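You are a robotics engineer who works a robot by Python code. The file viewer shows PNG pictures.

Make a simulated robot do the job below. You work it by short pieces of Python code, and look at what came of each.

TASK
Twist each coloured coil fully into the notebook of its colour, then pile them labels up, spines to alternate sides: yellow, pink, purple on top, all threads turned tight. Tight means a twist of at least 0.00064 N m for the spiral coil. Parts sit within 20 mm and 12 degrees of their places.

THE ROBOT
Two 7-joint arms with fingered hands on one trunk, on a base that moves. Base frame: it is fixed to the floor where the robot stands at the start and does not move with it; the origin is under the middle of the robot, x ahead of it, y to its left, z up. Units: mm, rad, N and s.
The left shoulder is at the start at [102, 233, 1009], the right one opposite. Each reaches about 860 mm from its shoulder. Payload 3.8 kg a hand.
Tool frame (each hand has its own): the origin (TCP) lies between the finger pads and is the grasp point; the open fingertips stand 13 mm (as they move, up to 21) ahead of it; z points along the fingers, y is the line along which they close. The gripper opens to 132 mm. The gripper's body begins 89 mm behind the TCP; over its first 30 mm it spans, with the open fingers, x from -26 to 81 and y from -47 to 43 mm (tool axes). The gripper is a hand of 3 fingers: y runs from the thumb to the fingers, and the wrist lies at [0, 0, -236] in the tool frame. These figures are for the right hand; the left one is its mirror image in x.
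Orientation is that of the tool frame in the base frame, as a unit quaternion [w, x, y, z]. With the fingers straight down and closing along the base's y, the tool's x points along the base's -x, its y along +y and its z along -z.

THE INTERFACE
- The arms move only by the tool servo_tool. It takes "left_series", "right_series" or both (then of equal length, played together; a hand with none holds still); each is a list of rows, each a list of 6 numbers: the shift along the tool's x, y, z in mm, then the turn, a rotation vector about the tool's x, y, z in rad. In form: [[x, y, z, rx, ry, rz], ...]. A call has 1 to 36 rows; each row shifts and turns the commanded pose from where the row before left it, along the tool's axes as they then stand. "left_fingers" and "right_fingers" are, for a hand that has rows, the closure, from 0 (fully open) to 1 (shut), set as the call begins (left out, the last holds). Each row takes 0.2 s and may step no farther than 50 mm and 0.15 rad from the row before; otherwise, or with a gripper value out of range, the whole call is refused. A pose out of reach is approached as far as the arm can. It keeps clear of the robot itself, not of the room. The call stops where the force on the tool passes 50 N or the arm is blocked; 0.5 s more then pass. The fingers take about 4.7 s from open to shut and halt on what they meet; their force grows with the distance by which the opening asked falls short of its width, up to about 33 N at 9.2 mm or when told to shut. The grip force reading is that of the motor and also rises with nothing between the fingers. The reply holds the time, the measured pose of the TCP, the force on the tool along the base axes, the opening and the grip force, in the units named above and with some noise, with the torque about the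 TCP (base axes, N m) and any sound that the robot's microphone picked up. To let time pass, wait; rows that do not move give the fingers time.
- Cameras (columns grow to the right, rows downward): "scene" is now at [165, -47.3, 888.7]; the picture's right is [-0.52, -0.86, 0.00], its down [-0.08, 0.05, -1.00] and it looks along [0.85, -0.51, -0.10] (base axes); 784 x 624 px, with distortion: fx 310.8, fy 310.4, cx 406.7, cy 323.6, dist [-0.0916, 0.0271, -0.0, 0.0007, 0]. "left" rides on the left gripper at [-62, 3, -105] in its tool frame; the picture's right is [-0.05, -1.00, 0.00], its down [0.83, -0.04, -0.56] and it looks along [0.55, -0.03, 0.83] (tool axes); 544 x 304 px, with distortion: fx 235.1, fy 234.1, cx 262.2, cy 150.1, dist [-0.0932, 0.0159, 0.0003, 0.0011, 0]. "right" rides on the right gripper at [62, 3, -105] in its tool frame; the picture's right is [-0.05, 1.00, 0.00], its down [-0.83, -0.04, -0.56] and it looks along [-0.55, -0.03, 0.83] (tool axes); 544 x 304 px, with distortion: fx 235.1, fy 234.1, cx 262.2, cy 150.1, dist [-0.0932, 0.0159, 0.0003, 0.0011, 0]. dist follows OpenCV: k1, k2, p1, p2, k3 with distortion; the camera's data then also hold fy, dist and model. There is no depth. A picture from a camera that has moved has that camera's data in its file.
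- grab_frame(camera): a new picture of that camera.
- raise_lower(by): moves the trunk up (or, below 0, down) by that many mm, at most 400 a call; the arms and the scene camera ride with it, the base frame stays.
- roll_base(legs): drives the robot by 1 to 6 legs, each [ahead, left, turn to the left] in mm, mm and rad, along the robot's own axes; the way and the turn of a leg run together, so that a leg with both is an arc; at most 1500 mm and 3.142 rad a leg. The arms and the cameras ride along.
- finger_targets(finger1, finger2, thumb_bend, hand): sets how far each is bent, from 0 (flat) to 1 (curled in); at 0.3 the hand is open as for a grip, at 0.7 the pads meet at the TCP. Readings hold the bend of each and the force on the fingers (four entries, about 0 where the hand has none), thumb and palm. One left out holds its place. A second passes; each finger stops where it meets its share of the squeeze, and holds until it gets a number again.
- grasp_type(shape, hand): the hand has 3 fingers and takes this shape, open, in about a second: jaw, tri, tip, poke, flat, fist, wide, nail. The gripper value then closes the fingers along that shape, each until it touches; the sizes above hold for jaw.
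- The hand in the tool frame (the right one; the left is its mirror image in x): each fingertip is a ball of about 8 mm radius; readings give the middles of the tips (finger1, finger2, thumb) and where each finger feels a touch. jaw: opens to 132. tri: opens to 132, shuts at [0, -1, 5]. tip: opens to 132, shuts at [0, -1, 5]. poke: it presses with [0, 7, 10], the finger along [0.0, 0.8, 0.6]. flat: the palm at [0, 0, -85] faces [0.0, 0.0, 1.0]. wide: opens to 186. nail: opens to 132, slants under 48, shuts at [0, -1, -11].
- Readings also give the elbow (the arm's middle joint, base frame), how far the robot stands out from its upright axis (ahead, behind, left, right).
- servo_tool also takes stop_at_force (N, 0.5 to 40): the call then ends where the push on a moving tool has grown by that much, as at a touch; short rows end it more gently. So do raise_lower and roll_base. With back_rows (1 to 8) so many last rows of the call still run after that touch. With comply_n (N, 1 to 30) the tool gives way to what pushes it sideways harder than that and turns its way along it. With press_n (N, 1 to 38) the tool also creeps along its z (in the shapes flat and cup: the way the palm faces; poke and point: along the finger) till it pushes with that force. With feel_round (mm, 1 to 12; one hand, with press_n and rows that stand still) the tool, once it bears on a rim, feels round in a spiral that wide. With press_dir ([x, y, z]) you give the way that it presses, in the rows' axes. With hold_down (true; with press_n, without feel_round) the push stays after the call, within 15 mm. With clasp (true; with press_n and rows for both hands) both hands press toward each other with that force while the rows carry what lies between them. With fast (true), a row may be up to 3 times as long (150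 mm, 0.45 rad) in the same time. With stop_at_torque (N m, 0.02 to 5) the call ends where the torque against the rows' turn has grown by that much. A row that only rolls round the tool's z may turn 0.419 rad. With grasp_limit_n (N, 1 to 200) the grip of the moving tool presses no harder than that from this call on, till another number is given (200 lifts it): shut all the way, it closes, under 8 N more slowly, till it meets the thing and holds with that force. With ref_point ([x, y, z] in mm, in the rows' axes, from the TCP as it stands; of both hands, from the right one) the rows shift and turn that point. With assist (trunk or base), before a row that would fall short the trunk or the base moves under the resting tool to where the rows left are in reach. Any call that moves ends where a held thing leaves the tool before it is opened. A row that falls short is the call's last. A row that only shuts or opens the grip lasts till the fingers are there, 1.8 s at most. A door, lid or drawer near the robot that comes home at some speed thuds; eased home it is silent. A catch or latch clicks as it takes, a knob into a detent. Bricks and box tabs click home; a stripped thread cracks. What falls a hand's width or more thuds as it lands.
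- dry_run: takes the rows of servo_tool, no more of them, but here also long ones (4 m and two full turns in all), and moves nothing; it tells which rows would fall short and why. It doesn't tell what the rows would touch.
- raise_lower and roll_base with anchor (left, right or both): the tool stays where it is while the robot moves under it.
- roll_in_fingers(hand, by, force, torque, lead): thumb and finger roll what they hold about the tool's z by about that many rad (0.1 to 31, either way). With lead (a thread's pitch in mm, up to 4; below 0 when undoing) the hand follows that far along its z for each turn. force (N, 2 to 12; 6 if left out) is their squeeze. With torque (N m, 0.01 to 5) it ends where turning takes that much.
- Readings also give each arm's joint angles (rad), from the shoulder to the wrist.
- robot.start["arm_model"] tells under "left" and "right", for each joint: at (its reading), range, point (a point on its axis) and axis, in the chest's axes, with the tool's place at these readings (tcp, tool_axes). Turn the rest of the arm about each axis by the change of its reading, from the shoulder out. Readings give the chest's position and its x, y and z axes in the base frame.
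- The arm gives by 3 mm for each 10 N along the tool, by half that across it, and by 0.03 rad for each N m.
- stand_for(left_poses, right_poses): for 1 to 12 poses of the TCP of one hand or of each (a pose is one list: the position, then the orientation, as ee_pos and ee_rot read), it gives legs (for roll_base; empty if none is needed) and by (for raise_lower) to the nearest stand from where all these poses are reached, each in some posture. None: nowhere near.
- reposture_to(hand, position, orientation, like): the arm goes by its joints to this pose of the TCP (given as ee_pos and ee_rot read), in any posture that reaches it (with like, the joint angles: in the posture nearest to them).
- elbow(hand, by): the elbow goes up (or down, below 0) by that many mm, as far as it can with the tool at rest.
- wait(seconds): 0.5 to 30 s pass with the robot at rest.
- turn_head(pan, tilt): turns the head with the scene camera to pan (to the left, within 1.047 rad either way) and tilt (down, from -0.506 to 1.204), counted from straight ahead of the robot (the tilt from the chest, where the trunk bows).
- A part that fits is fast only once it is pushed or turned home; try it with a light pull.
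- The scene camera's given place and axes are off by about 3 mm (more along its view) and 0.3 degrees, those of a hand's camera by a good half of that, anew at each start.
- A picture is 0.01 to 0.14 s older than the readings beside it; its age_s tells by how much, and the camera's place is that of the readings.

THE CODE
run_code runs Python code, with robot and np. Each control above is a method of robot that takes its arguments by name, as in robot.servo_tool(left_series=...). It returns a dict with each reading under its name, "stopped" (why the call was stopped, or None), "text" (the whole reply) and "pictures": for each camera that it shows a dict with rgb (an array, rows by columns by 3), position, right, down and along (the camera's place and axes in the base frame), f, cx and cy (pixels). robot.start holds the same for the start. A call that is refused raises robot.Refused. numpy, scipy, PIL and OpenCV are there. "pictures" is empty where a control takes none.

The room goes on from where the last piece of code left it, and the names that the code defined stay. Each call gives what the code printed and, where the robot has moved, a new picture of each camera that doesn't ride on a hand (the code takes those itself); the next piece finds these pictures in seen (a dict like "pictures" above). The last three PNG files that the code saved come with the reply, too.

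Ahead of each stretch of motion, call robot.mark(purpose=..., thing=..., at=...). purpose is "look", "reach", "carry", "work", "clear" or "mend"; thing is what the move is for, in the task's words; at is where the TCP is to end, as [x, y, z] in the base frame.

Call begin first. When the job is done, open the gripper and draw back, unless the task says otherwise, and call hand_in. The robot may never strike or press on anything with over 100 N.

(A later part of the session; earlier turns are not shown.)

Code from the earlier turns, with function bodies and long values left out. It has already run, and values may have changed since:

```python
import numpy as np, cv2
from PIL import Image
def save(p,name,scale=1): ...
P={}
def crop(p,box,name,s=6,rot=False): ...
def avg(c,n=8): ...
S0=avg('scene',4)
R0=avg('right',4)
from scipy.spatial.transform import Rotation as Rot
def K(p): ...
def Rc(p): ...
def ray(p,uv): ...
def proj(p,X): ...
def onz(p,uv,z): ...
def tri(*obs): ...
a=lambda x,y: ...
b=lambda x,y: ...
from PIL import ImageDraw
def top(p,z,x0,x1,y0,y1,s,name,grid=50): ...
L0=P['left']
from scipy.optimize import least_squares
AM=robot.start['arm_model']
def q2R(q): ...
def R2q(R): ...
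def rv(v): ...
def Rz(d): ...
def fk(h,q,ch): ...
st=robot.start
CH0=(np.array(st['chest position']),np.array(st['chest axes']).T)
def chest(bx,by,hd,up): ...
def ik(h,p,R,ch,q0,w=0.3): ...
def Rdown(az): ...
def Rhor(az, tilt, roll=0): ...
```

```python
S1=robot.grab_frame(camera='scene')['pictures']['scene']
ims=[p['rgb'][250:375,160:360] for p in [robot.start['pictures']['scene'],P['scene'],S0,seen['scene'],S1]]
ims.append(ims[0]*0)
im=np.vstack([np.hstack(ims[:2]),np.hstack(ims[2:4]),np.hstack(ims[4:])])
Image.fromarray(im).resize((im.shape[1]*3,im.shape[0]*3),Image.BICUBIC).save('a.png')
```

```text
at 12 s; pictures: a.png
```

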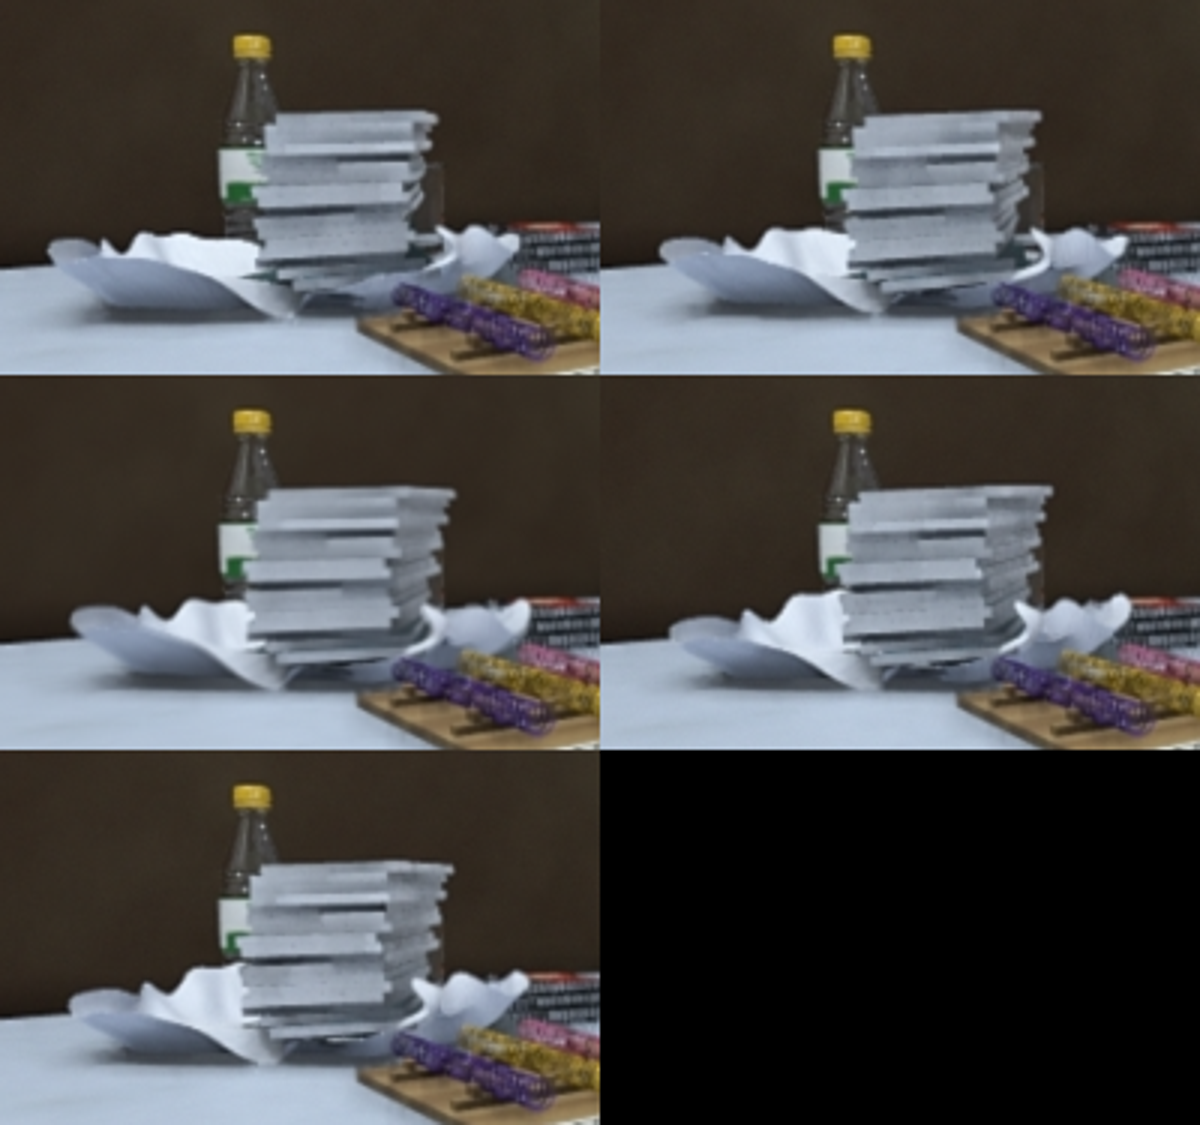

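```python
qL=np.array(st['left_joint angles']); qR=np.array(st['right_joint angles'])
qn=np.array([1.0,0.8,0.0,1.5,0,0,0])
for (bx,by,hd,up) in [(150,-230,-15,150),(150,-200,-25,150),(130,-250,-20,100),(170,-260,-10,180)]:
    ch=chest(bx,by,hd,up); print('---',bx,by,hd,up,'cam',np.array([bx,by,up])+Rz(hd)@[165,-20,889])
    for n,p,R in [('pick',[720,-370,795],Rdown(12)),('hold60',[600,-120,880],Rdown(60)),('hold80',[580,-150,880],Rdown(80)),('tmp',[580,20,780],Rdown(9)),('tmp2',[580,-60,780],Rdown(189))]:
        q,e,m=ik('left',np.array(p,float),R,ch,qL); print('L',n,q,round(e,1),round(m,2),fk('left',q,ch)[2][3])
    for n,p,R in [('coilP',[610,-275,785],Rhor(9,18)),('coilV',[598,-190,785],Rhor(9,18)),('th60a',[435,-297,880],Rhor(60,0)),('th60b',[505,-176,880],Rhor(60,0)),('th80a',[486,-372,880],Rhor(80,0)),('th80b',[510,-235,880],Rhor(80,0))]:
        q,e,m=ik('right',np.array(p,float),R,ch,qR); print('R',n,q,round(e,1),round(m,2),fk('right',q,ch)[2][3])
```

```text
--- 150 -230 -15 150 cam [ 304.2  -292.02 1039.  ]
L pick [ 1.86  0.55 -1.31  1.2  -1.75  1.43 -1.61] 0.0 0.57 [ 619.03  -92.19 1077.39]
L hold60 [ 1.34  1.32 -0.74  2.29 -1.69  1.68 -0.58] 0.0 0.22 [ 554.19  174.31 1088.58]
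L hold80 [ 1.31  1.13 -0.65  2.32 -1.75  1.84 -0.12] 0.0 0.17 [ 565.72  139.72 1043.33]
L tmp [ 0.94  1.75 -0.89  2.3  -1.85  1.07 -1.75] 0.0 0.21 [ 466.99  253.24 1165.7 ]
L tmp2 [ 0.93  1.38 -0.68  2.3  -1.96  1.46  1.53] 0.0 0.21 [ 495.5   223.55 1059.57]
R coilP [ 0.67  0.29 -0.95  1.96  2.38  0.94 -0.56] 0.0 0.48 [ 206.32 -544.45  819.1 ]
R coilV [ 0.71  0.09 -1.08  1.8   2.24  1.03 -0.51] 0.0 0.49 [ 221.62 -477.79  816.01]
R th60a [ 0.22  0.69 -0.49  2.33  1.74 -0.49  0.2 ] 0.0 0.19 [  59.73 -654.26  879.73]
R th60b [ 0.69  0.53 -0.91  2.14  0.75 -0.24  1.2 ] 0.0 0.38 [ 208.13 -617.31  841.83]
R th80a [ 0.7   1.05 -0.63  1.97  2.59 -0.8  -0.25] 0.0 0.27 [ 194.54 -751.66  951.32]
R th80b [ 1.07  0.87 -1.08  1.98  2.66 -0.38 -0.32] 0.0 0.2 [ 299.97 -708.01  935.59]
--- 150 -200 -25 150 cam [ 291.09 -287.86 1039.  ]
L pick [ 1.82  0.75 -1.33  1.35 -1.72  1.4  -1.48] 0.0 0.61 [ 654.92  -83.16 1085.96]
L hold60 [ 1.12  1.47 -0.55  2.4  -1.66  1.61 -0.47] 0.0 0.12 [ 586.6   178.67 1106.43]
L hold80 [ 1.25  1.36 -0.66  2.43 -1.69  1.68  0.02] 0.0 0.09 [ 606.86  146.45 1087.09]
L tmp [ 0.89  1.95 -1.04  2.41 -1.92  0.84 -1.56] 0.0 0.1 [ 520.4   228.44 1222.42]
L tmp2 [ 0.7   1.55 -0.56  2.4  -1.96  1.32  1.69] 0.0 0.11 [ 541.03  224.15 1100.89]
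R coilP [ 0.84  0.34 -1.08  1.91  2.5   0.91 -0.51] 0.0 0.36 [ 202.45 -543.32  833.04]
R coilV [ 0.55 -0.04 -0.95  1.76 -0.82 -0.74  2.33] 0.0 0.36 [ 142.05 -406.53  816.01]
R th60a [ 0.49  0.81 -0.65  2.24  1.96 -0.47  0.13] 0.0 0.28 [  60.09 -654.63  888.09]
R th60b [ 1.13  0.66 -1.3   2.06  2.19  0.12  0.05] 0.0 0.45 [ 253.94 -647.32  905.06]
R th80a [ 1.    1.   -0.87  1.8   2.67 -0.91 -0.27] 0.0 0.19 [ 182.48 -723.47  959.93]
R th80b [ 1.26  0.79 -1.23  1.84  2.78 -0.51 -0.37] 0.0 0.08 [ 273.73 -682.51  951.69]
--- 130 -250 -20 100 cam [ 278.21 -325.23  989.  ]
L pick [ 1.85  0.77 -1.23  1.37 -1.71  1.52 -1.58] 0.0 0.49 [ 625.65  -86.78 1050.93]
L hold60 [ 1.27  1.59 -0.57  2.31 -1.49  1.61 -0.66] 0.0 0.2 [ 529.19  170.31 1102.56]
L hold80 [ 1.42  1.5  -0.7   2.36 -1.5   1.64 -0.17] 0.0 0.15 [ 551.35  146.9  1094.03]
L tmp [ 1.01  2.07 -1.02  2.33 -1.61  0.88 -1.92] 0.0 0.19 [ 444.43  205.53 1207.84]
L tmp2 [ 0.81  1.74 -0.55  2.35 -1.73  1.25  1.49] 0.0 0.16 [ 485.    205.75 1115.13]
R coilP [ 0.55 -0.05 -0.77  1.94 -0.61 -0.81  2.05] 0.0 0.35 [ 144.83 -457.81  766.05]
R coilV [ 1.38  0.13 -1.5   1.78  2.67  1.48 -0.1 ] 0.0 0.19 [ 365.83 -524.04  859.69]
R th60a [ 0.97  1.04 -1.18  2.41  2.14  0.15  0.13] 0.0 0.1 [ 191.94 -771.8   908.62]
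R th60b [ 0.88  0.42 -0.95  2.13  0.58 -0.38  1.48] 0.0 0.38 [ 223.24 -616.16  795.32]
R th80a [ 0.96  1.02 -0.76  1.99  2.57 -0.72 -0.07] 0.0 0.3 [ 199.2  -772.04  911.56]
R th80b [ 1.16  0.71 -1.    1.96  2.23 -0.43  0.2 ] 0.0 0.55 [ 283.35 -702.05  874.78]
--- 170 -260 -10 180 cam [ 329.02 -308.35 1069.  ]
L pick [ 1.84  0.5  -1.38  1.23 -1.77  1.37 -1.61] 0.0 0.63 [ 620.51  -95.3  1095.62]
L hold60 [ 1.28  1.25 -0.76  2.3  -1.79  1.67 -0.64] 0.0 0.21 [ 536.62  171.5  1094.04]
L hold80 [ 1.25  1.09 -0.71  2.33 -1.85  1.81 -0.19] 0.0 0.18 [ 546.31  140.58 1053.87]
L tmp [ 0.93  1.65 -0.93  2.25 -1.93  1.08 -1.82] 0.0 0.27 [ 452.48  245.97 1165.18]
L tmp2 [ 0.89  1.3  -0.71  2.26 -2.06  1.46  1.44] 0.0 0.25 [ 471.16  214.68 1062.37]
R coilP [ 0.48  0.18 -0.88  1.9   2.17  0.83 -0.54] 0.0 0.59 [ 191.2  -534.79  842.93]
R coilV [ 0.48 -0.04 -0.95  1.7   1.99  0.85 -0.49] 0.0 0.36 [ 191.83 -460.47  846.64]
R th60a [ 0.08  0.61 -0.52  2.29  1.8  -0.45 -0.04] 0.0 0.22 [  68.91 -665.22  914.21]
R th60b [ 0.55  0.47 -0.91  2.1   0.63 -0.17  1.18] 0.0 0.42 [ 215.22 -624.79  861.37]
R th80a [ 0.43  0.87 -0.42  2.01  2.32 -0.85 -0.15] 0.0 0.5 [ 186.08 -742.68  937.77]
R th80b [ 0.78  0.75 -0.88  2.    2.22 -0.43 -0.07] 0.0 0.51 [ 287.68 -703.08  913.66]
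at 12 s; pictures: none, as the robot has not moved
```

```python
def show(r,keys=('clock','stopped')):
    print({k:r[k] for k in r if k not in ('text','pictures')})
robot.mark(purpose='reach',thing='pink notebook',at=[478,-366,994])
v=Rz(6)@[133,-231,0]
r=robot.roll_base(legs=[[float(v[0]),float(v[1]),-0.205]]); print(r['stopped'],r['robot x, y, heading'])
if not r['stopped']:
    r=robot.raise_lower(by=160,anchor='both'); print(r['stopped'])
    r=robot.turn_head(pan=0.15,tilt=0.55); print(r['text'])
```

```text
None [127.9, -227.9, -0.208]
None
clock: 20.9
left_ee_pos: [478.7, -356.0, 994.0]
left_ee_rot: [0.0, 0.101, 0.995, 0.0]
left_wrist_force: [0.1, -0.3, -0.6]
left_moment: [-0.03, -0.02, 0.02]
left_opening: 132.2
left_grip_force: 0.1
left_shape: jaw
left_bend: [0.3, 0.3, 0.3]
left_finger forces: [0.0, 0.0, 0.0, 0.0, 0.0, 0.0]
left_fingertips: [[-12.1, 74.3, 5.1], [12.5, 73.7, 5.4], [-0.3, -74.9, 3.3]]
left_joint angles: [1.789, 0.476, -1.136, 1.782, -1.517, 1.705, 0.112]
left_elbow: [543.0, -66.5, 1187.4]
right_ee_pos: [394.8, -640.0, 990.4]
right_ee_rot: [0.0, 0.101, 0.995, 0.0]
right_wrist_force: [0.4, 0.2, 1.2]
right_moment: [0.01, 0.0, 0.01]
right_opening: 131.7
right_grip_force: 0.0
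right_shape: jaw
right_bend: [0.3, 0.3, 0.3]
right_finger forces: [0.1, 0.0, 0.0, 0.1, 0.0, 0.1]
right_fingertips: [[11.8, 74.6, 5.4], [-11.8, 73.6, 5.1], [0.2, -74.8, 3.5]]
right_joint angles: [-0.082, 2.239, 0.227, 2.155, 2.061, -1.117, -0.941]
right_elbow: [134.5, -730.2, 1347.9]
trunk travel left (down, up): [-458.0, 23.0]
robot x, y, heading: [128.0, -228.1, -0.208]
stands out: [455.0, 280.0, 317.0, 573.0]
chest position: [132.4, -227.9, 1163.1]
chest axes: [[0.9524, -0.197, -0.2326], [0.2025, 0.9793, 0.0], [0.2278, -0.0471, 0.9726]]
head pan, tilt: [0.15, 0.55]
at 21 s; pictures: scene
```

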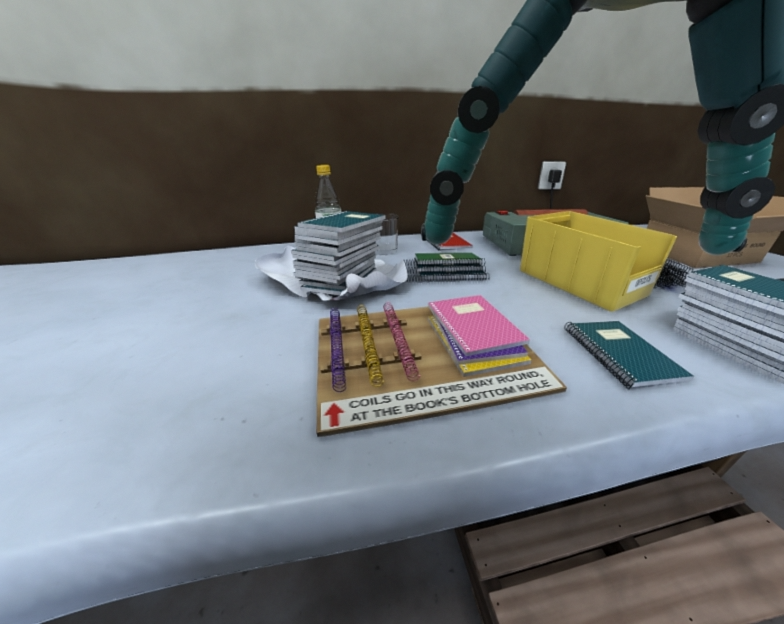

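```python
last=r
S2=avg('scene',4); R2=avg('right',3); L2=avg('left',1)
print({k:v for k,v in S2.items() if k!='rgb'})
crop(S2,(305,280,575,445),'a.png',6)
crop(S2,(555,305,705,400),'b.png',9)
save(R2,'c.png',2)
```

```text
{'position': array([ 324.5, -253.1, 1031.9]), 'right': array([-0.05, -1.  ,  0.  ]), 'down': array([-0.52,  0.03, -0.85]), 'along': array([ 0.85, -0.05, -0.52]), 'f': 310.8, 'cx': 406.7, 'cy': 323.6, 'fy': 310.4, 'dist': array([-0.09,  0.03, -0.  ,  0.  ,  0.  ]), 'model': 'radial', 'age_s': 0.025}
at 21 s; pictures: a.png, b.png, c.png
```

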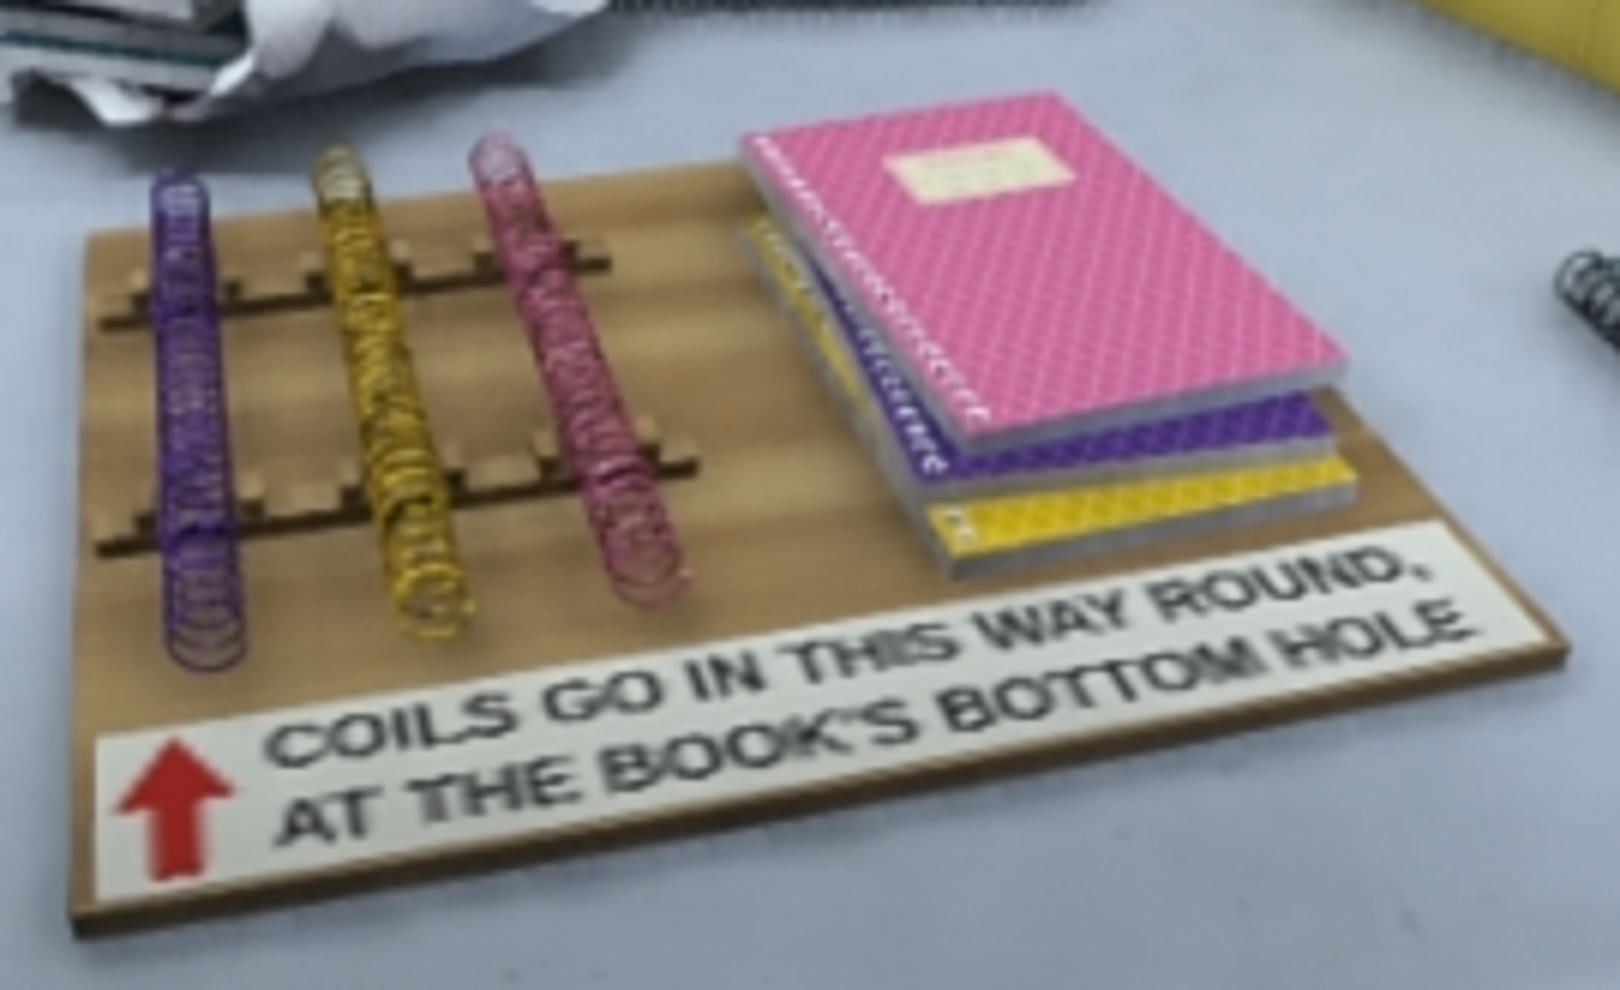

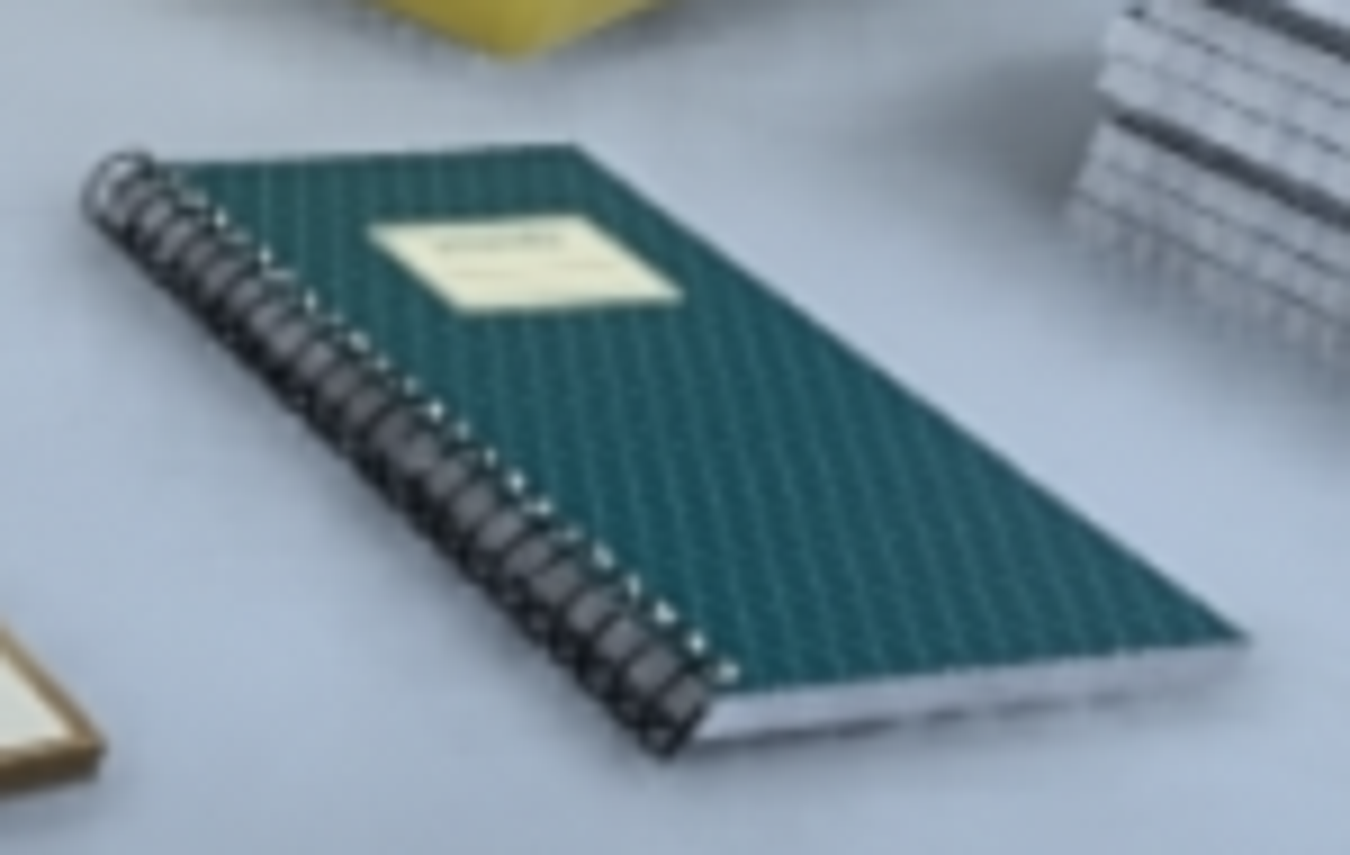

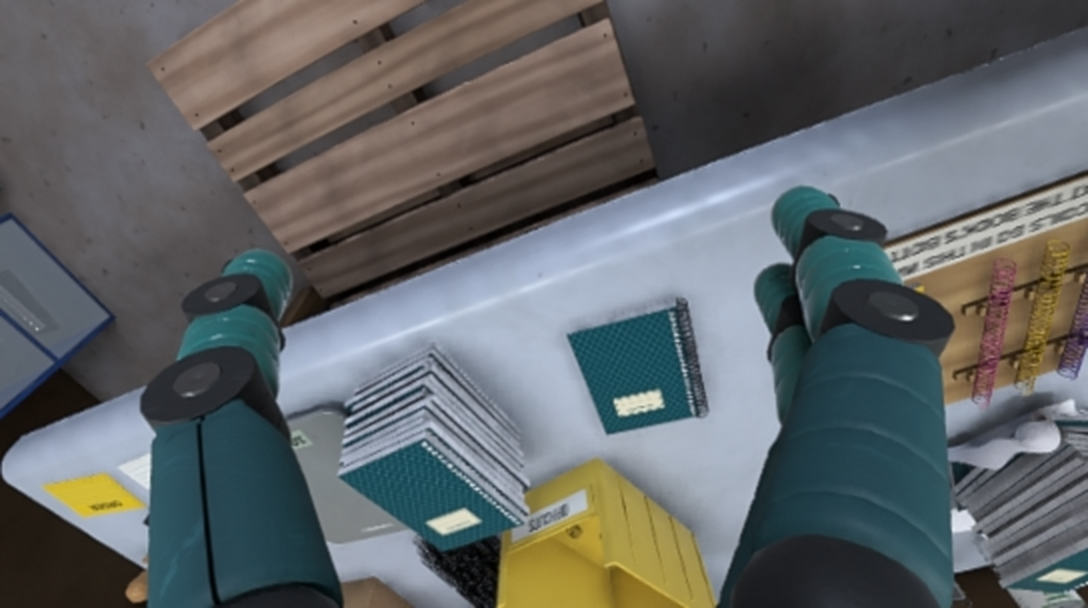

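```python
c=lambda x,y:(305+x/6-.5,280+y/6-.5)
for n,u,v,w in [('board NL',(398,436),(155,820),(68,915)),('board NR',(1103,275),(1268,632),(1570,643)),('board FL',(97,283),(186,272),(85,234)),
 ('pink NL',(745,230),(835,461),(968,437)),('pink NR',(935,200),(1162,397),(1350,358)),('pink FL',(530,190),(718,180),(738,136)),('pink FR',(700,168),(1003,133),(1054,90)),
 ('yel NL',(785,280),(812,555),(950,556)),('yel NR',(970,248),(1147,496),(1358,480)),
 ('pur coil near',(398,325),(243,625),(207,640)),('yel coil near',(520,303),(408,600),(432,610)),('pink coil near',(636,285),(572,577),(650,578)),
 ('pur coil far',(172,238),(252,236),(180,192)),('yel far',(285,226),(385,215),(340,172)),('pink far',(378,213),(516,196),(497,155))]:
    print(n,*tri((S0,a(*u)),(R0,b(*v)),(S2,c(*w))),'| SS',*tri((S0,a(*u)),(S2,c(*w))))
def height(p,uvtop,uvbot,zt):
    X=onz(p,uvtop,zt); hs=np.arange(0,30,.05)
    e=np.linalg.norm(proj(p,[X-[0,0,h] for h in hs])-uvbot,axis=1); return hs[e.argmin()]
print(height(S2,c(68,915),c(73,940),768),height(S2,c(950,556),c(950,580),776),height(S2,c(1358,480),c(1355,502),776),height(S2,c(1350,358),c(1345,380),790))
```

```text
board NL [ 539.66 -172.13  768.18] [1.4, 4.1, 2.8] | SS [ 539.87 -170.78  769.97] [0.7, 0.7]
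board NR [ 587.07 -464.93  771.4 ] [2.3, 5.1, 3.0] | SS [ 587.21 -462.04  773.53] [0.6, 0.6]
board FL [ 772.19 -133.39  770.21] [1.9, 4.5, 2.7] | SS [ 770.01 -131.87  772.62] [0.4, 0.4]
pink NL [ 646.04 -347.74  787.64] [7.9, 7.7, 0.3] | SS [ 646.09 -344.47  790.83] [4.0, 4.0]
pink NR [ 662.26 -443.59  791.65] [3.0, 5.9, 3.2] | SS [ 660.77 -439.52  794.55] [0.3, 0.3]
pink FL [ 780.39 -314.83  790.86] [2.7, 5.3, 2.8] | SS [ 778.32 -312.12  793.55] [0.1, 0.1]
pink FR [ 801.6  -410.72  792.08] [2.0, 5.4, 3.9] | SS [ 797.56 -406.43  795.24] [1.1, 1.1]
yel NL [ 616.99 -341.41  776.92] [3.0, 5.5, 2.6] | SS [ 616.29 -338.6   779.56] [0.1, 0.1]
yel NR [ 634.98 -437.96  777.32] [1.4, 4.6, 3.6] | SS [ 634.19 -434.98  779.56] [1.4, 1.4]
pur coil near [ 591.73 -191.07  784.11] [2.3, 4.3, 2.1] | SS [ 592.12 -189.72  785.85] [0.1, 0.1]
yel coil near [ 599.2  -233.67  783.78] [3.6, 5.1, 1.6] | SS [ 599.47 -231.91  785.91] [0.9, 0.9]
pink coil near [ 605.65 -277.08  783.82] [3.5, 5.6, 2.1] | SS [ 606.21 -275.16  786.02] [0.6, 0.6]
pur coil far [ 768.39 -161.42  785.1 ] [2.6, 4.5, 2.1] | SS [ 766.73 -159.82  787.35] [0.3, 0.3]
yel far [ 774.04 -205.29  786.15] [1.3, 4.2, 3.1] | SS [ 771.78 -203.53  788.41] [0.9, 0.9]
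pink far [ 782.94 -247.51  785.88] [2.7, 4.8, 2.3] | SS [ 781.03 -245.43  788.3 ] [0.2, 0.2]
6.7 6.5 6.050000000000001 6.2
at 21 s; pictures: none, as the robot has not moved
```

```python
from scipy.spatial.transform import Slerp, RotationSpline
from scipy.interpolate import PchipInterpolator
def pose(h,r=None):
    r=r or last; return np.array(r[h+'_ee_pos'],float),q2R(r[h+'_ee_rot'])
def curch(r=None):
    r=r or last; return np.array(r['chest position']),np.array(r['chest axes']).T
def torows(ps):
    rows=[]
    for (p0,R0_),(p1,R1_) in zip(ps[:-1],ps[1:]):
        rows.append([float(x) for x in np.r_[R0_.T@(p1-p0),Rot.from_matrix(R0_.T@R1_).as_rotvec()]])
    return rows
def path(wps,v=40,w=0.135,n=None):
    ps=np.array([np.array(p,float) for p,R in wps]); Rs=Rot.from_matrix([R for p,R in wps])
    d=[max(np.linalg.norm(ps[i+1]-ps[i])/v,(Rs[i].inv()*Rs[i+1]).magnitude()/w,0.2) for i in range(len(ps)-1)]
    t=np.r_[0,np.cumsum(d)]; f=PchipInterpolator(t,ps); sl=Slerp(t,Rs)
    m=n or int(np.ceil(t[-1]))+1
    while True:
        wt=np.minimum(1,np.minimum(np.arange(1,m+1),np.arange(m,0,-1))/2.5); s=np.r_[0,np.cumsum(wt)]/wt.sum()*t[-1]
        s=np.clip(s,0,t[-1]); out=list(zip(f(s),sl(s).as_matrix())); rows=np.array(torows(out))
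        if n or (np.linalg.norm(rows[:,:3],axis=1).max()<min(49,v*1.25) and np.linalg.norm(rows[:,3:],axis=1).max()<0.148): return out
        m+=1
def rep(r,hs=('left','right')):
    print('t',r['clock'],'stopped:',r['stopped'],[l for l in r['text'].split('\n') if not l.startswith(('left_','right_','clock','trunk','robot x','stands','chest','head'))])
    for h in hs:
        print(' ',h,'; '.join(l[len(h)+1:] for l in r['text'].split('\n') if l.startswith(h+'_')))
def go(left=None,right=None,lf=None,rf=None,v=40,w=0.135,dry=False,quiet=False,hold=0,**kw):
    global last
    W={h:[pose(h)]+list(x) for h,x in (('left',left),('right',right)) if x is not None}
    n=max(len(path(x,v,w))-1 for x in W.values())
    rows={h:torows(path(x,v,w,n))+[[0]*6]*hold for h,x in W.items()}
    if dry:
        print(n,robot.dry_run(**{h+'_series':x[:36] for h,x in rows.items()})['text']); return
    for i in range(0,n+hold,36):
        a_={h+'_series':x[i:i+36] for h,x in rows.items()}
        if i==0 and lf is not None: a_['left_fingers']=lf
        if i==0 and rf is not None: a_['right_fingers']=rf
        last=robot.servo_tool(**a_,**kw)
        if last['stopped']: break
    if not quiet: rep(last,list(W))
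    return last
robot.mark(purpose='reach',thing='pink notebook',at=[719,-368,850])
last=robot.grasp_type(shape='wide',hand='left')
last=robot.grasp_type(shape='tip',hand='right'); rep(last)
go(left=[([660,-366,930],Rdown(28)),([719,-368,850],Rdown(13.5))],dry=True)
save(avg('right',1),'c.png',2)
```

```text
t 22.8 stopped: None []
  left ee_pos: [478.7, -356.0, 994.2]; ee_rot: [0.0, 0.101, 0.995, 0.0]; wrist_force: [-0.1, -0.6, 1.0]; moment: [-0.02, 0.0, 0.0]; opening: 184.8; grip_force: 0.1; shape: wide; bend: [0.03, 0.03, 0.0]; finger forces: [0.0, 0.1, 0.0, 0.0, 0.0, 0.0]; fingertips: [[-11.5, 100.8, -11.7], [11.6, 101.2, -11.7], [0.1, -102.4, -15.1]]; joint angles: [1.789, 0.476, -1.136, 1.782, -1.517, 1.705, 0.112]; elbow: [543.0, -66.5, 1187.4]
  right ee_pos: [394.8, -640.0, 990.5]; ee_rot: [0.0, 0.101, 0.995, 0.0]; wrist_force: [0.4, -0.5, 0.2]; moment: [-0.01, 0.02, 0.01]; opening: 131.7; grip_force: 0.0; shape: tip; bend: [0.3, 0.3, 0.3]; finger forces: [0.0, 0.1, 0.1, 0.0, 0.0, 0.0]; fingertips: [[11.8, 74.6, 5.4], [-11.8, 73.6, 5.1], [0.2, -74.8, 3.5]]; joint angles: [-0.08, 2.239, 0.227, 2.155, 2.061, -1.117, -0.941]; elbow: [136.2, -732.5, 1345.7]
11 every row is in reach
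left fingertips at the last pose, as now bent (base frame): [[820.0, -357.0, 862.0], [814.0, -333.0, 862.0], [620.0, -392.0, 865.0]]
at 23 s; pictures: scene, c.png
```

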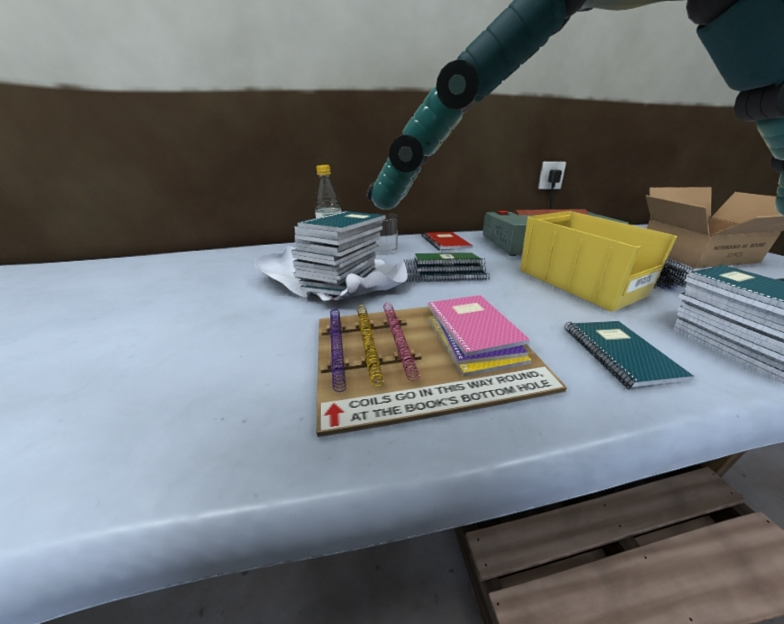

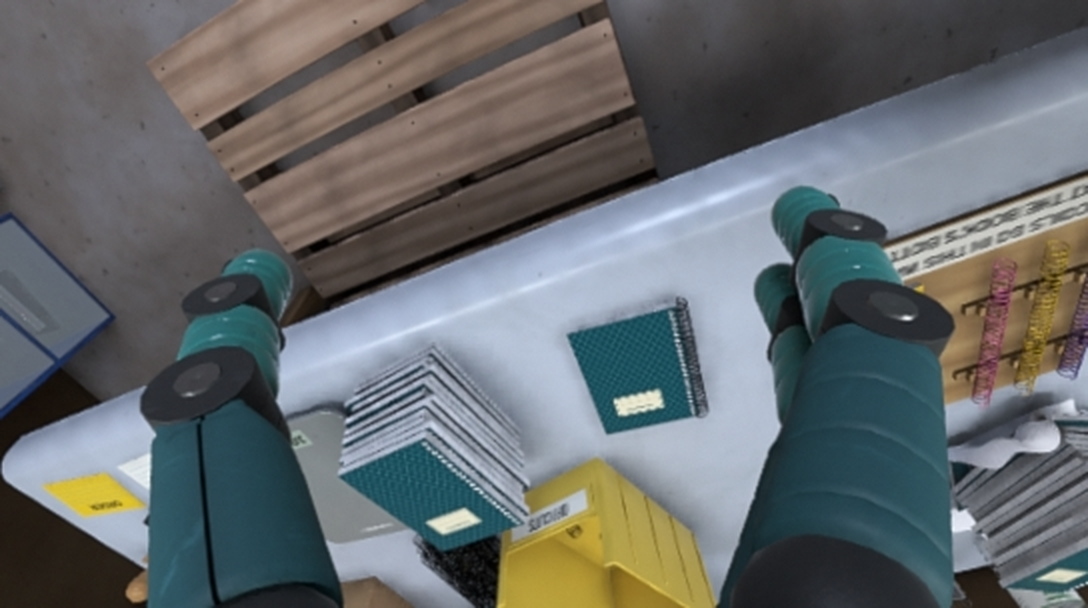

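```python
go(left=[([660,-366,930],Rdown(28)),([719,-368,840],Rdown(13.5))],lf=0.14)
L3=avg('left',3); S3=avg('scene',2)
save(L3,'a.png',3); crop(S3,(380,180,600,400),'b.png',5)
```

```text
t 25.6 stopped: None ["left joints allow a turn about the tool's z of: [0.873, -5.236]"]
  left ee_pos: [719.4, -367.1, 838.6]; ee_rot: [0.001, 0.621, 0.784, -0.001]; wrist_force: [0.6, -0.3, -0.7]; moment: [0.02, -0.02, 0.01]; opening: 160.5; grip_force: 0.0; shape: wide; bend: [0.17, 0.17, 0.08]; finger forces: [0.1, 0.0, 0.0, 0.0, 0.0, 0.1]; fingertips: [[-12.2, 87.7, -4.3], [12.0, 88.5, -3.8], [-0.3, -88.7, -4.6]]; joint angles: [1.705, 0.054, -1.276, 0.305, -1.653, 1.419, -2.117]; elbow: [490.4, -178.1, 1123.5]
at 26 s; pictures: scene, a.png, b.png
```

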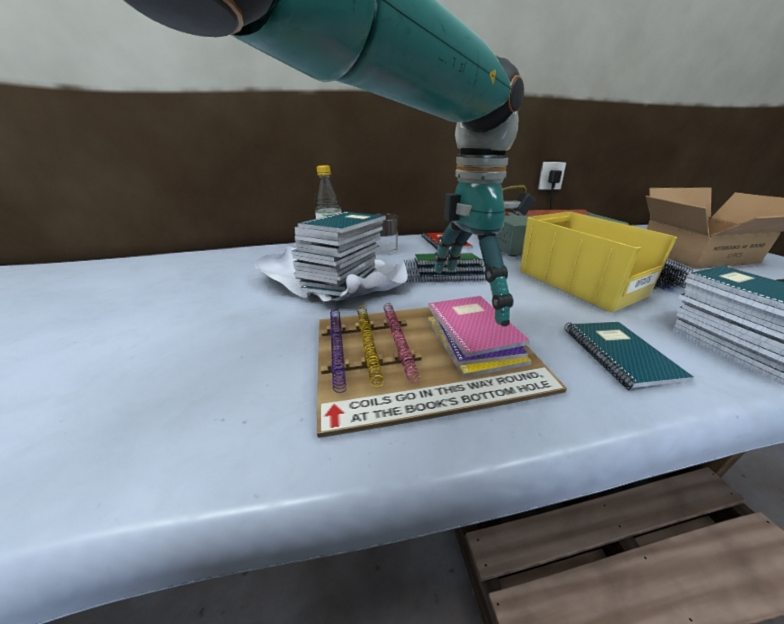

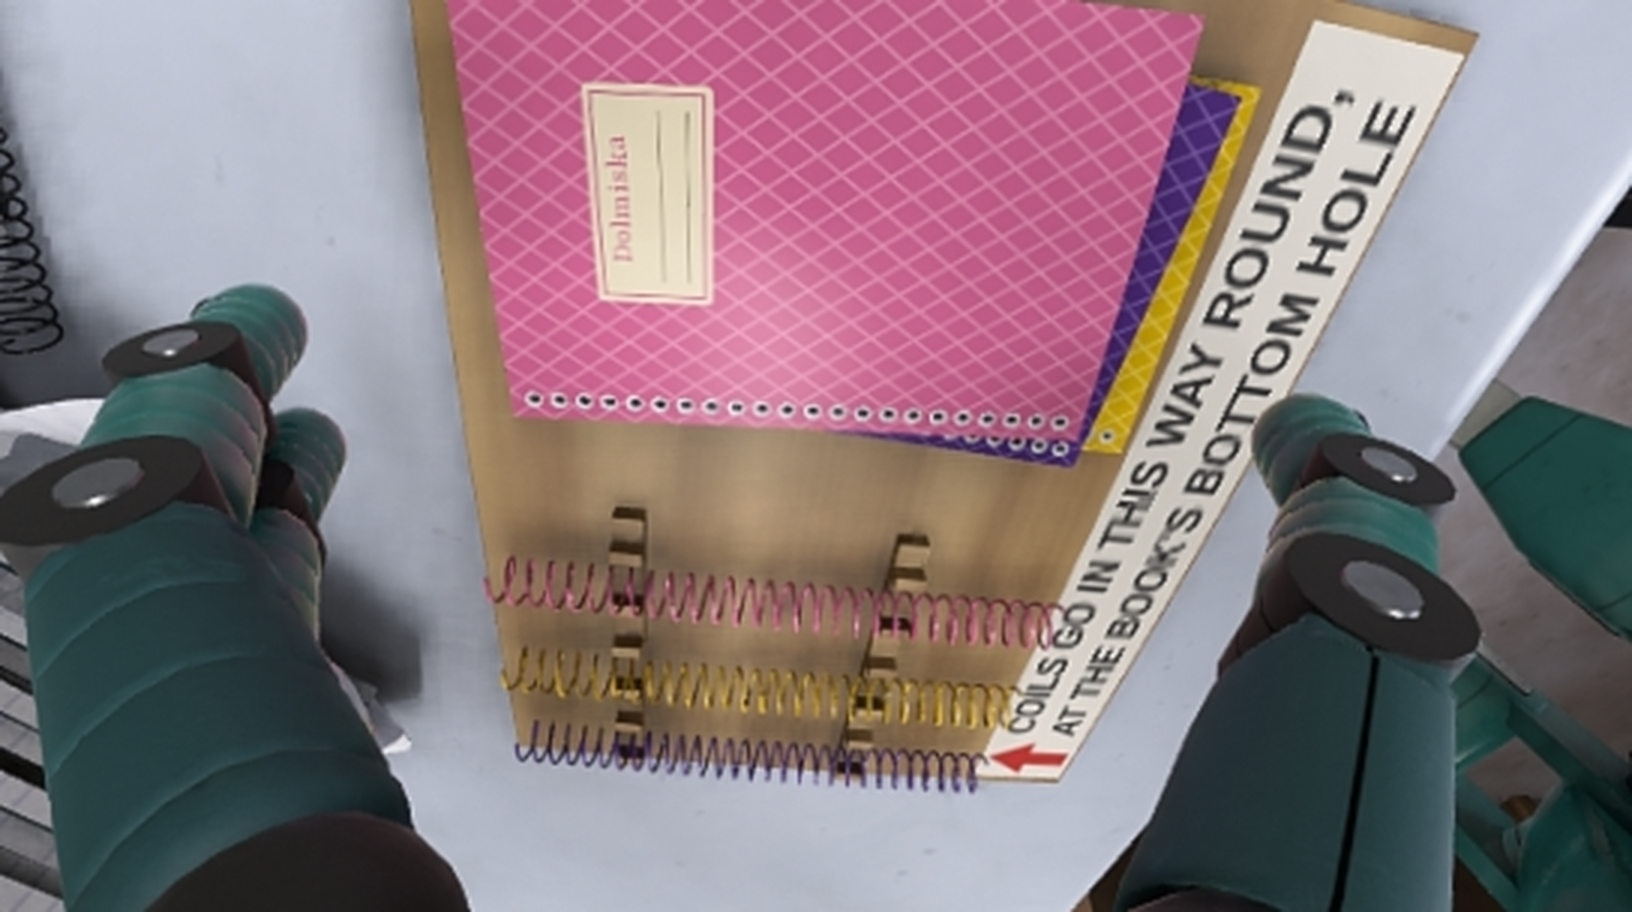

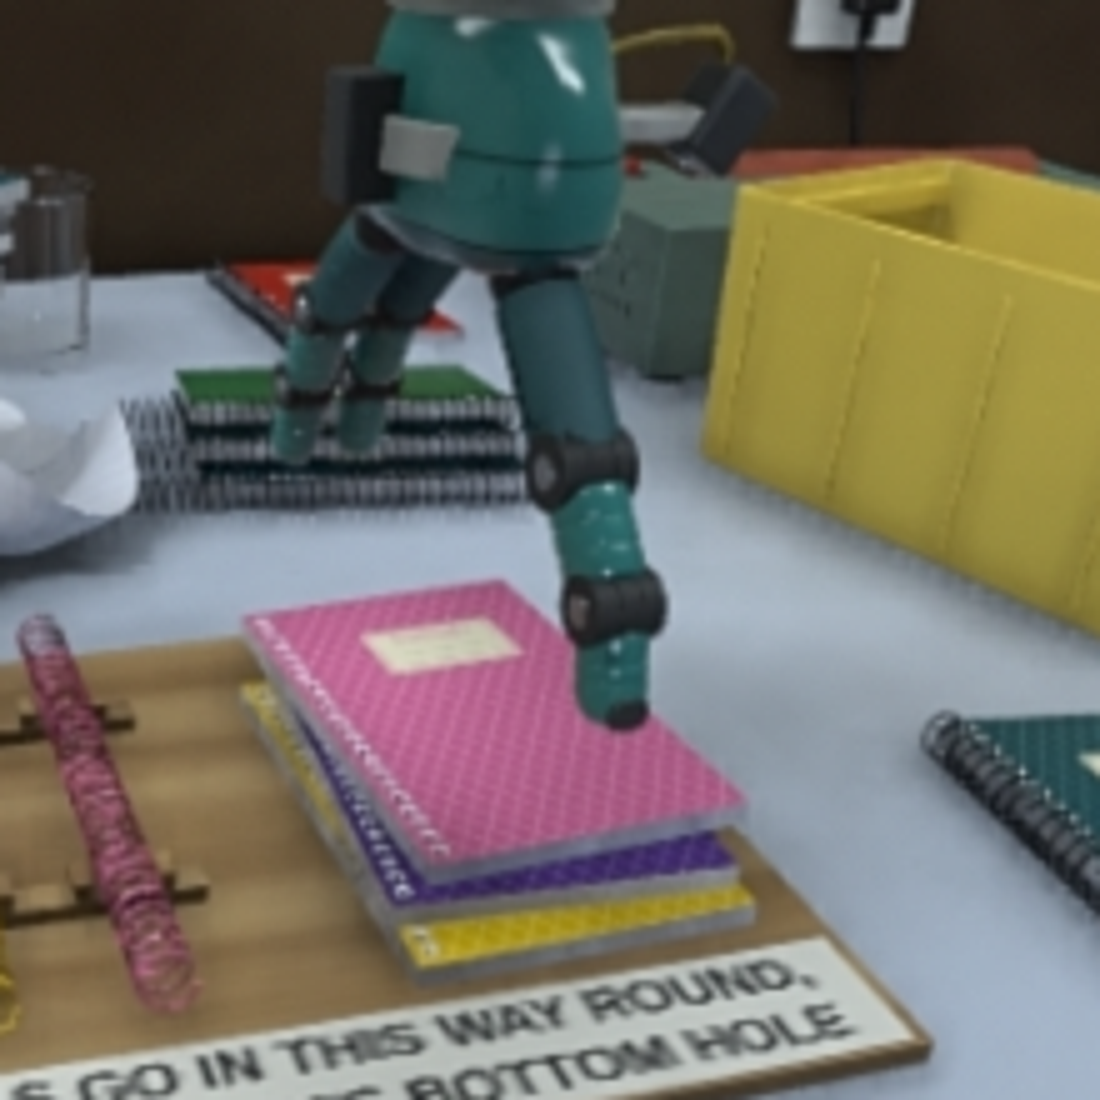

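```python
d=lambda x,y:(x/3-.5,y/3-.5)
for n,l,w,v in [('pink FL',(514,416),(738,136),(718,180)),('pink NL',(1079,438),(968,437),(835,461)),('pink NR',(1205,16),(1350,358),(1162,397)),
  ('pur NL',(1075,467),(920,486),None),('pur NR',(1244,97),(1337,432),None),('yel NL',(1121,453),(950,556),(812,555)),('yel NR',(1260,87),(1358,480),(1147,496)),
  ('board NR',(1479,35),(1570,643),(1268,632)),('board NL',(1060,783),(68,915),(155,820)),
  ('pinkcoil near',(1055,627),(650,578),(572,577)),('pinkcoil far',(487,580),(497,155),(516,196)),
  ('yelcoil near',(1012,708),(432,610),None),('yel far',(503,671),(340,172),None),('purcoil near',(982,771),(207,640),None),('pur far',(516,742),(180,192),None)]:
    print(n,*tri((L3,d(*l)),(S2,c(*w))),'|',tri((L3,d(*l)),(R0,b(*v))) if v else '')
for z in (788,790,792):
    A,B,C=[onz(L3,d(*u),z) for u in [(514,416),(1079,438),(1205,16)]]; H0,H1=[onz(L3,d(*u),z) for u in [(1060,422),(534,400)]]
    u=(A-B)/np.linalg.norm(A-B); s=np.cross([0,0,1],u)
    print(z,A,B,C,np.linalg.norm(A-B),np.linalg.norm(C-B),np.degrees(np.arctan2(u[1],u[0])),'holes',(H0-B)@u,(H0-B)@s,(H1-B)@u,(H1-B)@s)
print(curch(),fk('left',last['left_joint angles'],curch())[2][1],last['trunk travel left (down, up)'])
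go(left=[([719,-368,790],Rdown(13.5))],dry=True)
crop(L3,(150,170,370,275),'a.png',7)
```

```text
pink FL [ 781.16 -314.99  789.37] [3.4, 3.4] | (array([ 779.48, -318.08,  787.39]), [0.6, 0.6])
pink NL [ 638.48 -350.22  791.31] [4.3, 4.3] | (array([ 635.55, -352.83,  788.65]), [0.3, 0.3])
pink NR [ 662.82 -444.64  793.64] [4.0, 4.0] | (array([ 658.79, -448.29,  788.86]), [0.9, 0.9])
pur NL [ 630.4  -338.47  784.86] [4.0, 4.0] | 
pur NR [ 643.35 -435.21  787.24] [4.0, 4.0] | 
yel NL [ 615.38 -342.9   778.14] [4.4, 4.4] | (array([ 612.27, -345.48,  775.59]), [0.4, 0.4])
yel NR [ 636.17 -438.91  779.22] [3.9, 3.9] | (array([ 632.09, -441.9 ,  775.31]), [1.1, 1.1])
board NR [ 589.31 -466.75  772.68] [3.6, 3.6] | (array([ 584.2 , -469.59,  768.86]), [1.6, 1.6])
board NL [ 536.83 -173.39  770.98] [3.3, 3.3] | (array([ 535.58, -176.29,  769.07]), [0.4, 0.4])
pinkcoil near [ 603.53 -278.54  785.02] [3.6, 3.6] | (array([ 601.04, -280.73,  782.39]), [0.2, 0.2])
pinkcoil far [ 786.8 -246.7  783. ] [2.2, 2.2] | (array([ 785.28, -249.62,  781.54]), [1.1, 1.1])
yelcoil near [ 596.76 -235.    784.7 ] [3.1, 3.1] | 
yel far [ 779.17 -202.93  783.39] [1.8, 1.8] | 
purcoil near [ 589.02 -192.77  784.88] [3.8, 3.8] | 
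pur far [ 772.11 -159.36  782.81] [1.3, 1.3] | 
788 [ 779.6  -317.83  788.  ] [ 635.1  -352.87  788.  ] [ 658.19 -449.29  788.  ] 148.68670932091527 99.14071723821576 13.631689545317958 holes 6.458000980811698 -4.6653976133396675 142.6248291693583 -5.031214224692159
790 [ 779.05 -319.22  790.  ] [ 636.41 -353.81  790.  ] [ 659.2  -448.99  790.  ] 146.77802242334258 97.86805077816169 13.631689545317974 holes 6.37509981289374 -4.605508041923241 140.79395844831387 -4.966628676236644
792 [ 778.5  -320.61  792.  ] [ 637.71 -354.75  792.  ] [ 660.21 -448.69  792.  ] 144.8693355257698 96.59538431810753 13.631689545317977 holes 6.292198644975783 -4.5456184705068114 138.96308772726945 -4.902043127780981
(array([ 132.5, -226.4, 1163.1]), array([[ 0.95,  0.2 ,  0.22],
       [-0.2 ,  0.98, -0.05],
       [-0.23, -0.  ,  0.97]])) [ 223.6    -4.14 1175.38] [-458.0, 23.0]
3 left hand would fall short: row 2, 3 (row 2: the arm is stretched; short by 24.0 mm and 0.0 rad; the last pose is in reach with the trunk moved by -100.0 mm; with assist the robot looks for a place from which the rows are in reach)
left fingertips at the last pose, as now bent (base frame): [[807.0, -360.0, 795.0], [801.0, -337.0, 795.0], [632.0, -390.0, 796.0]]
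at 26 s; pictures: scene, a.png
```

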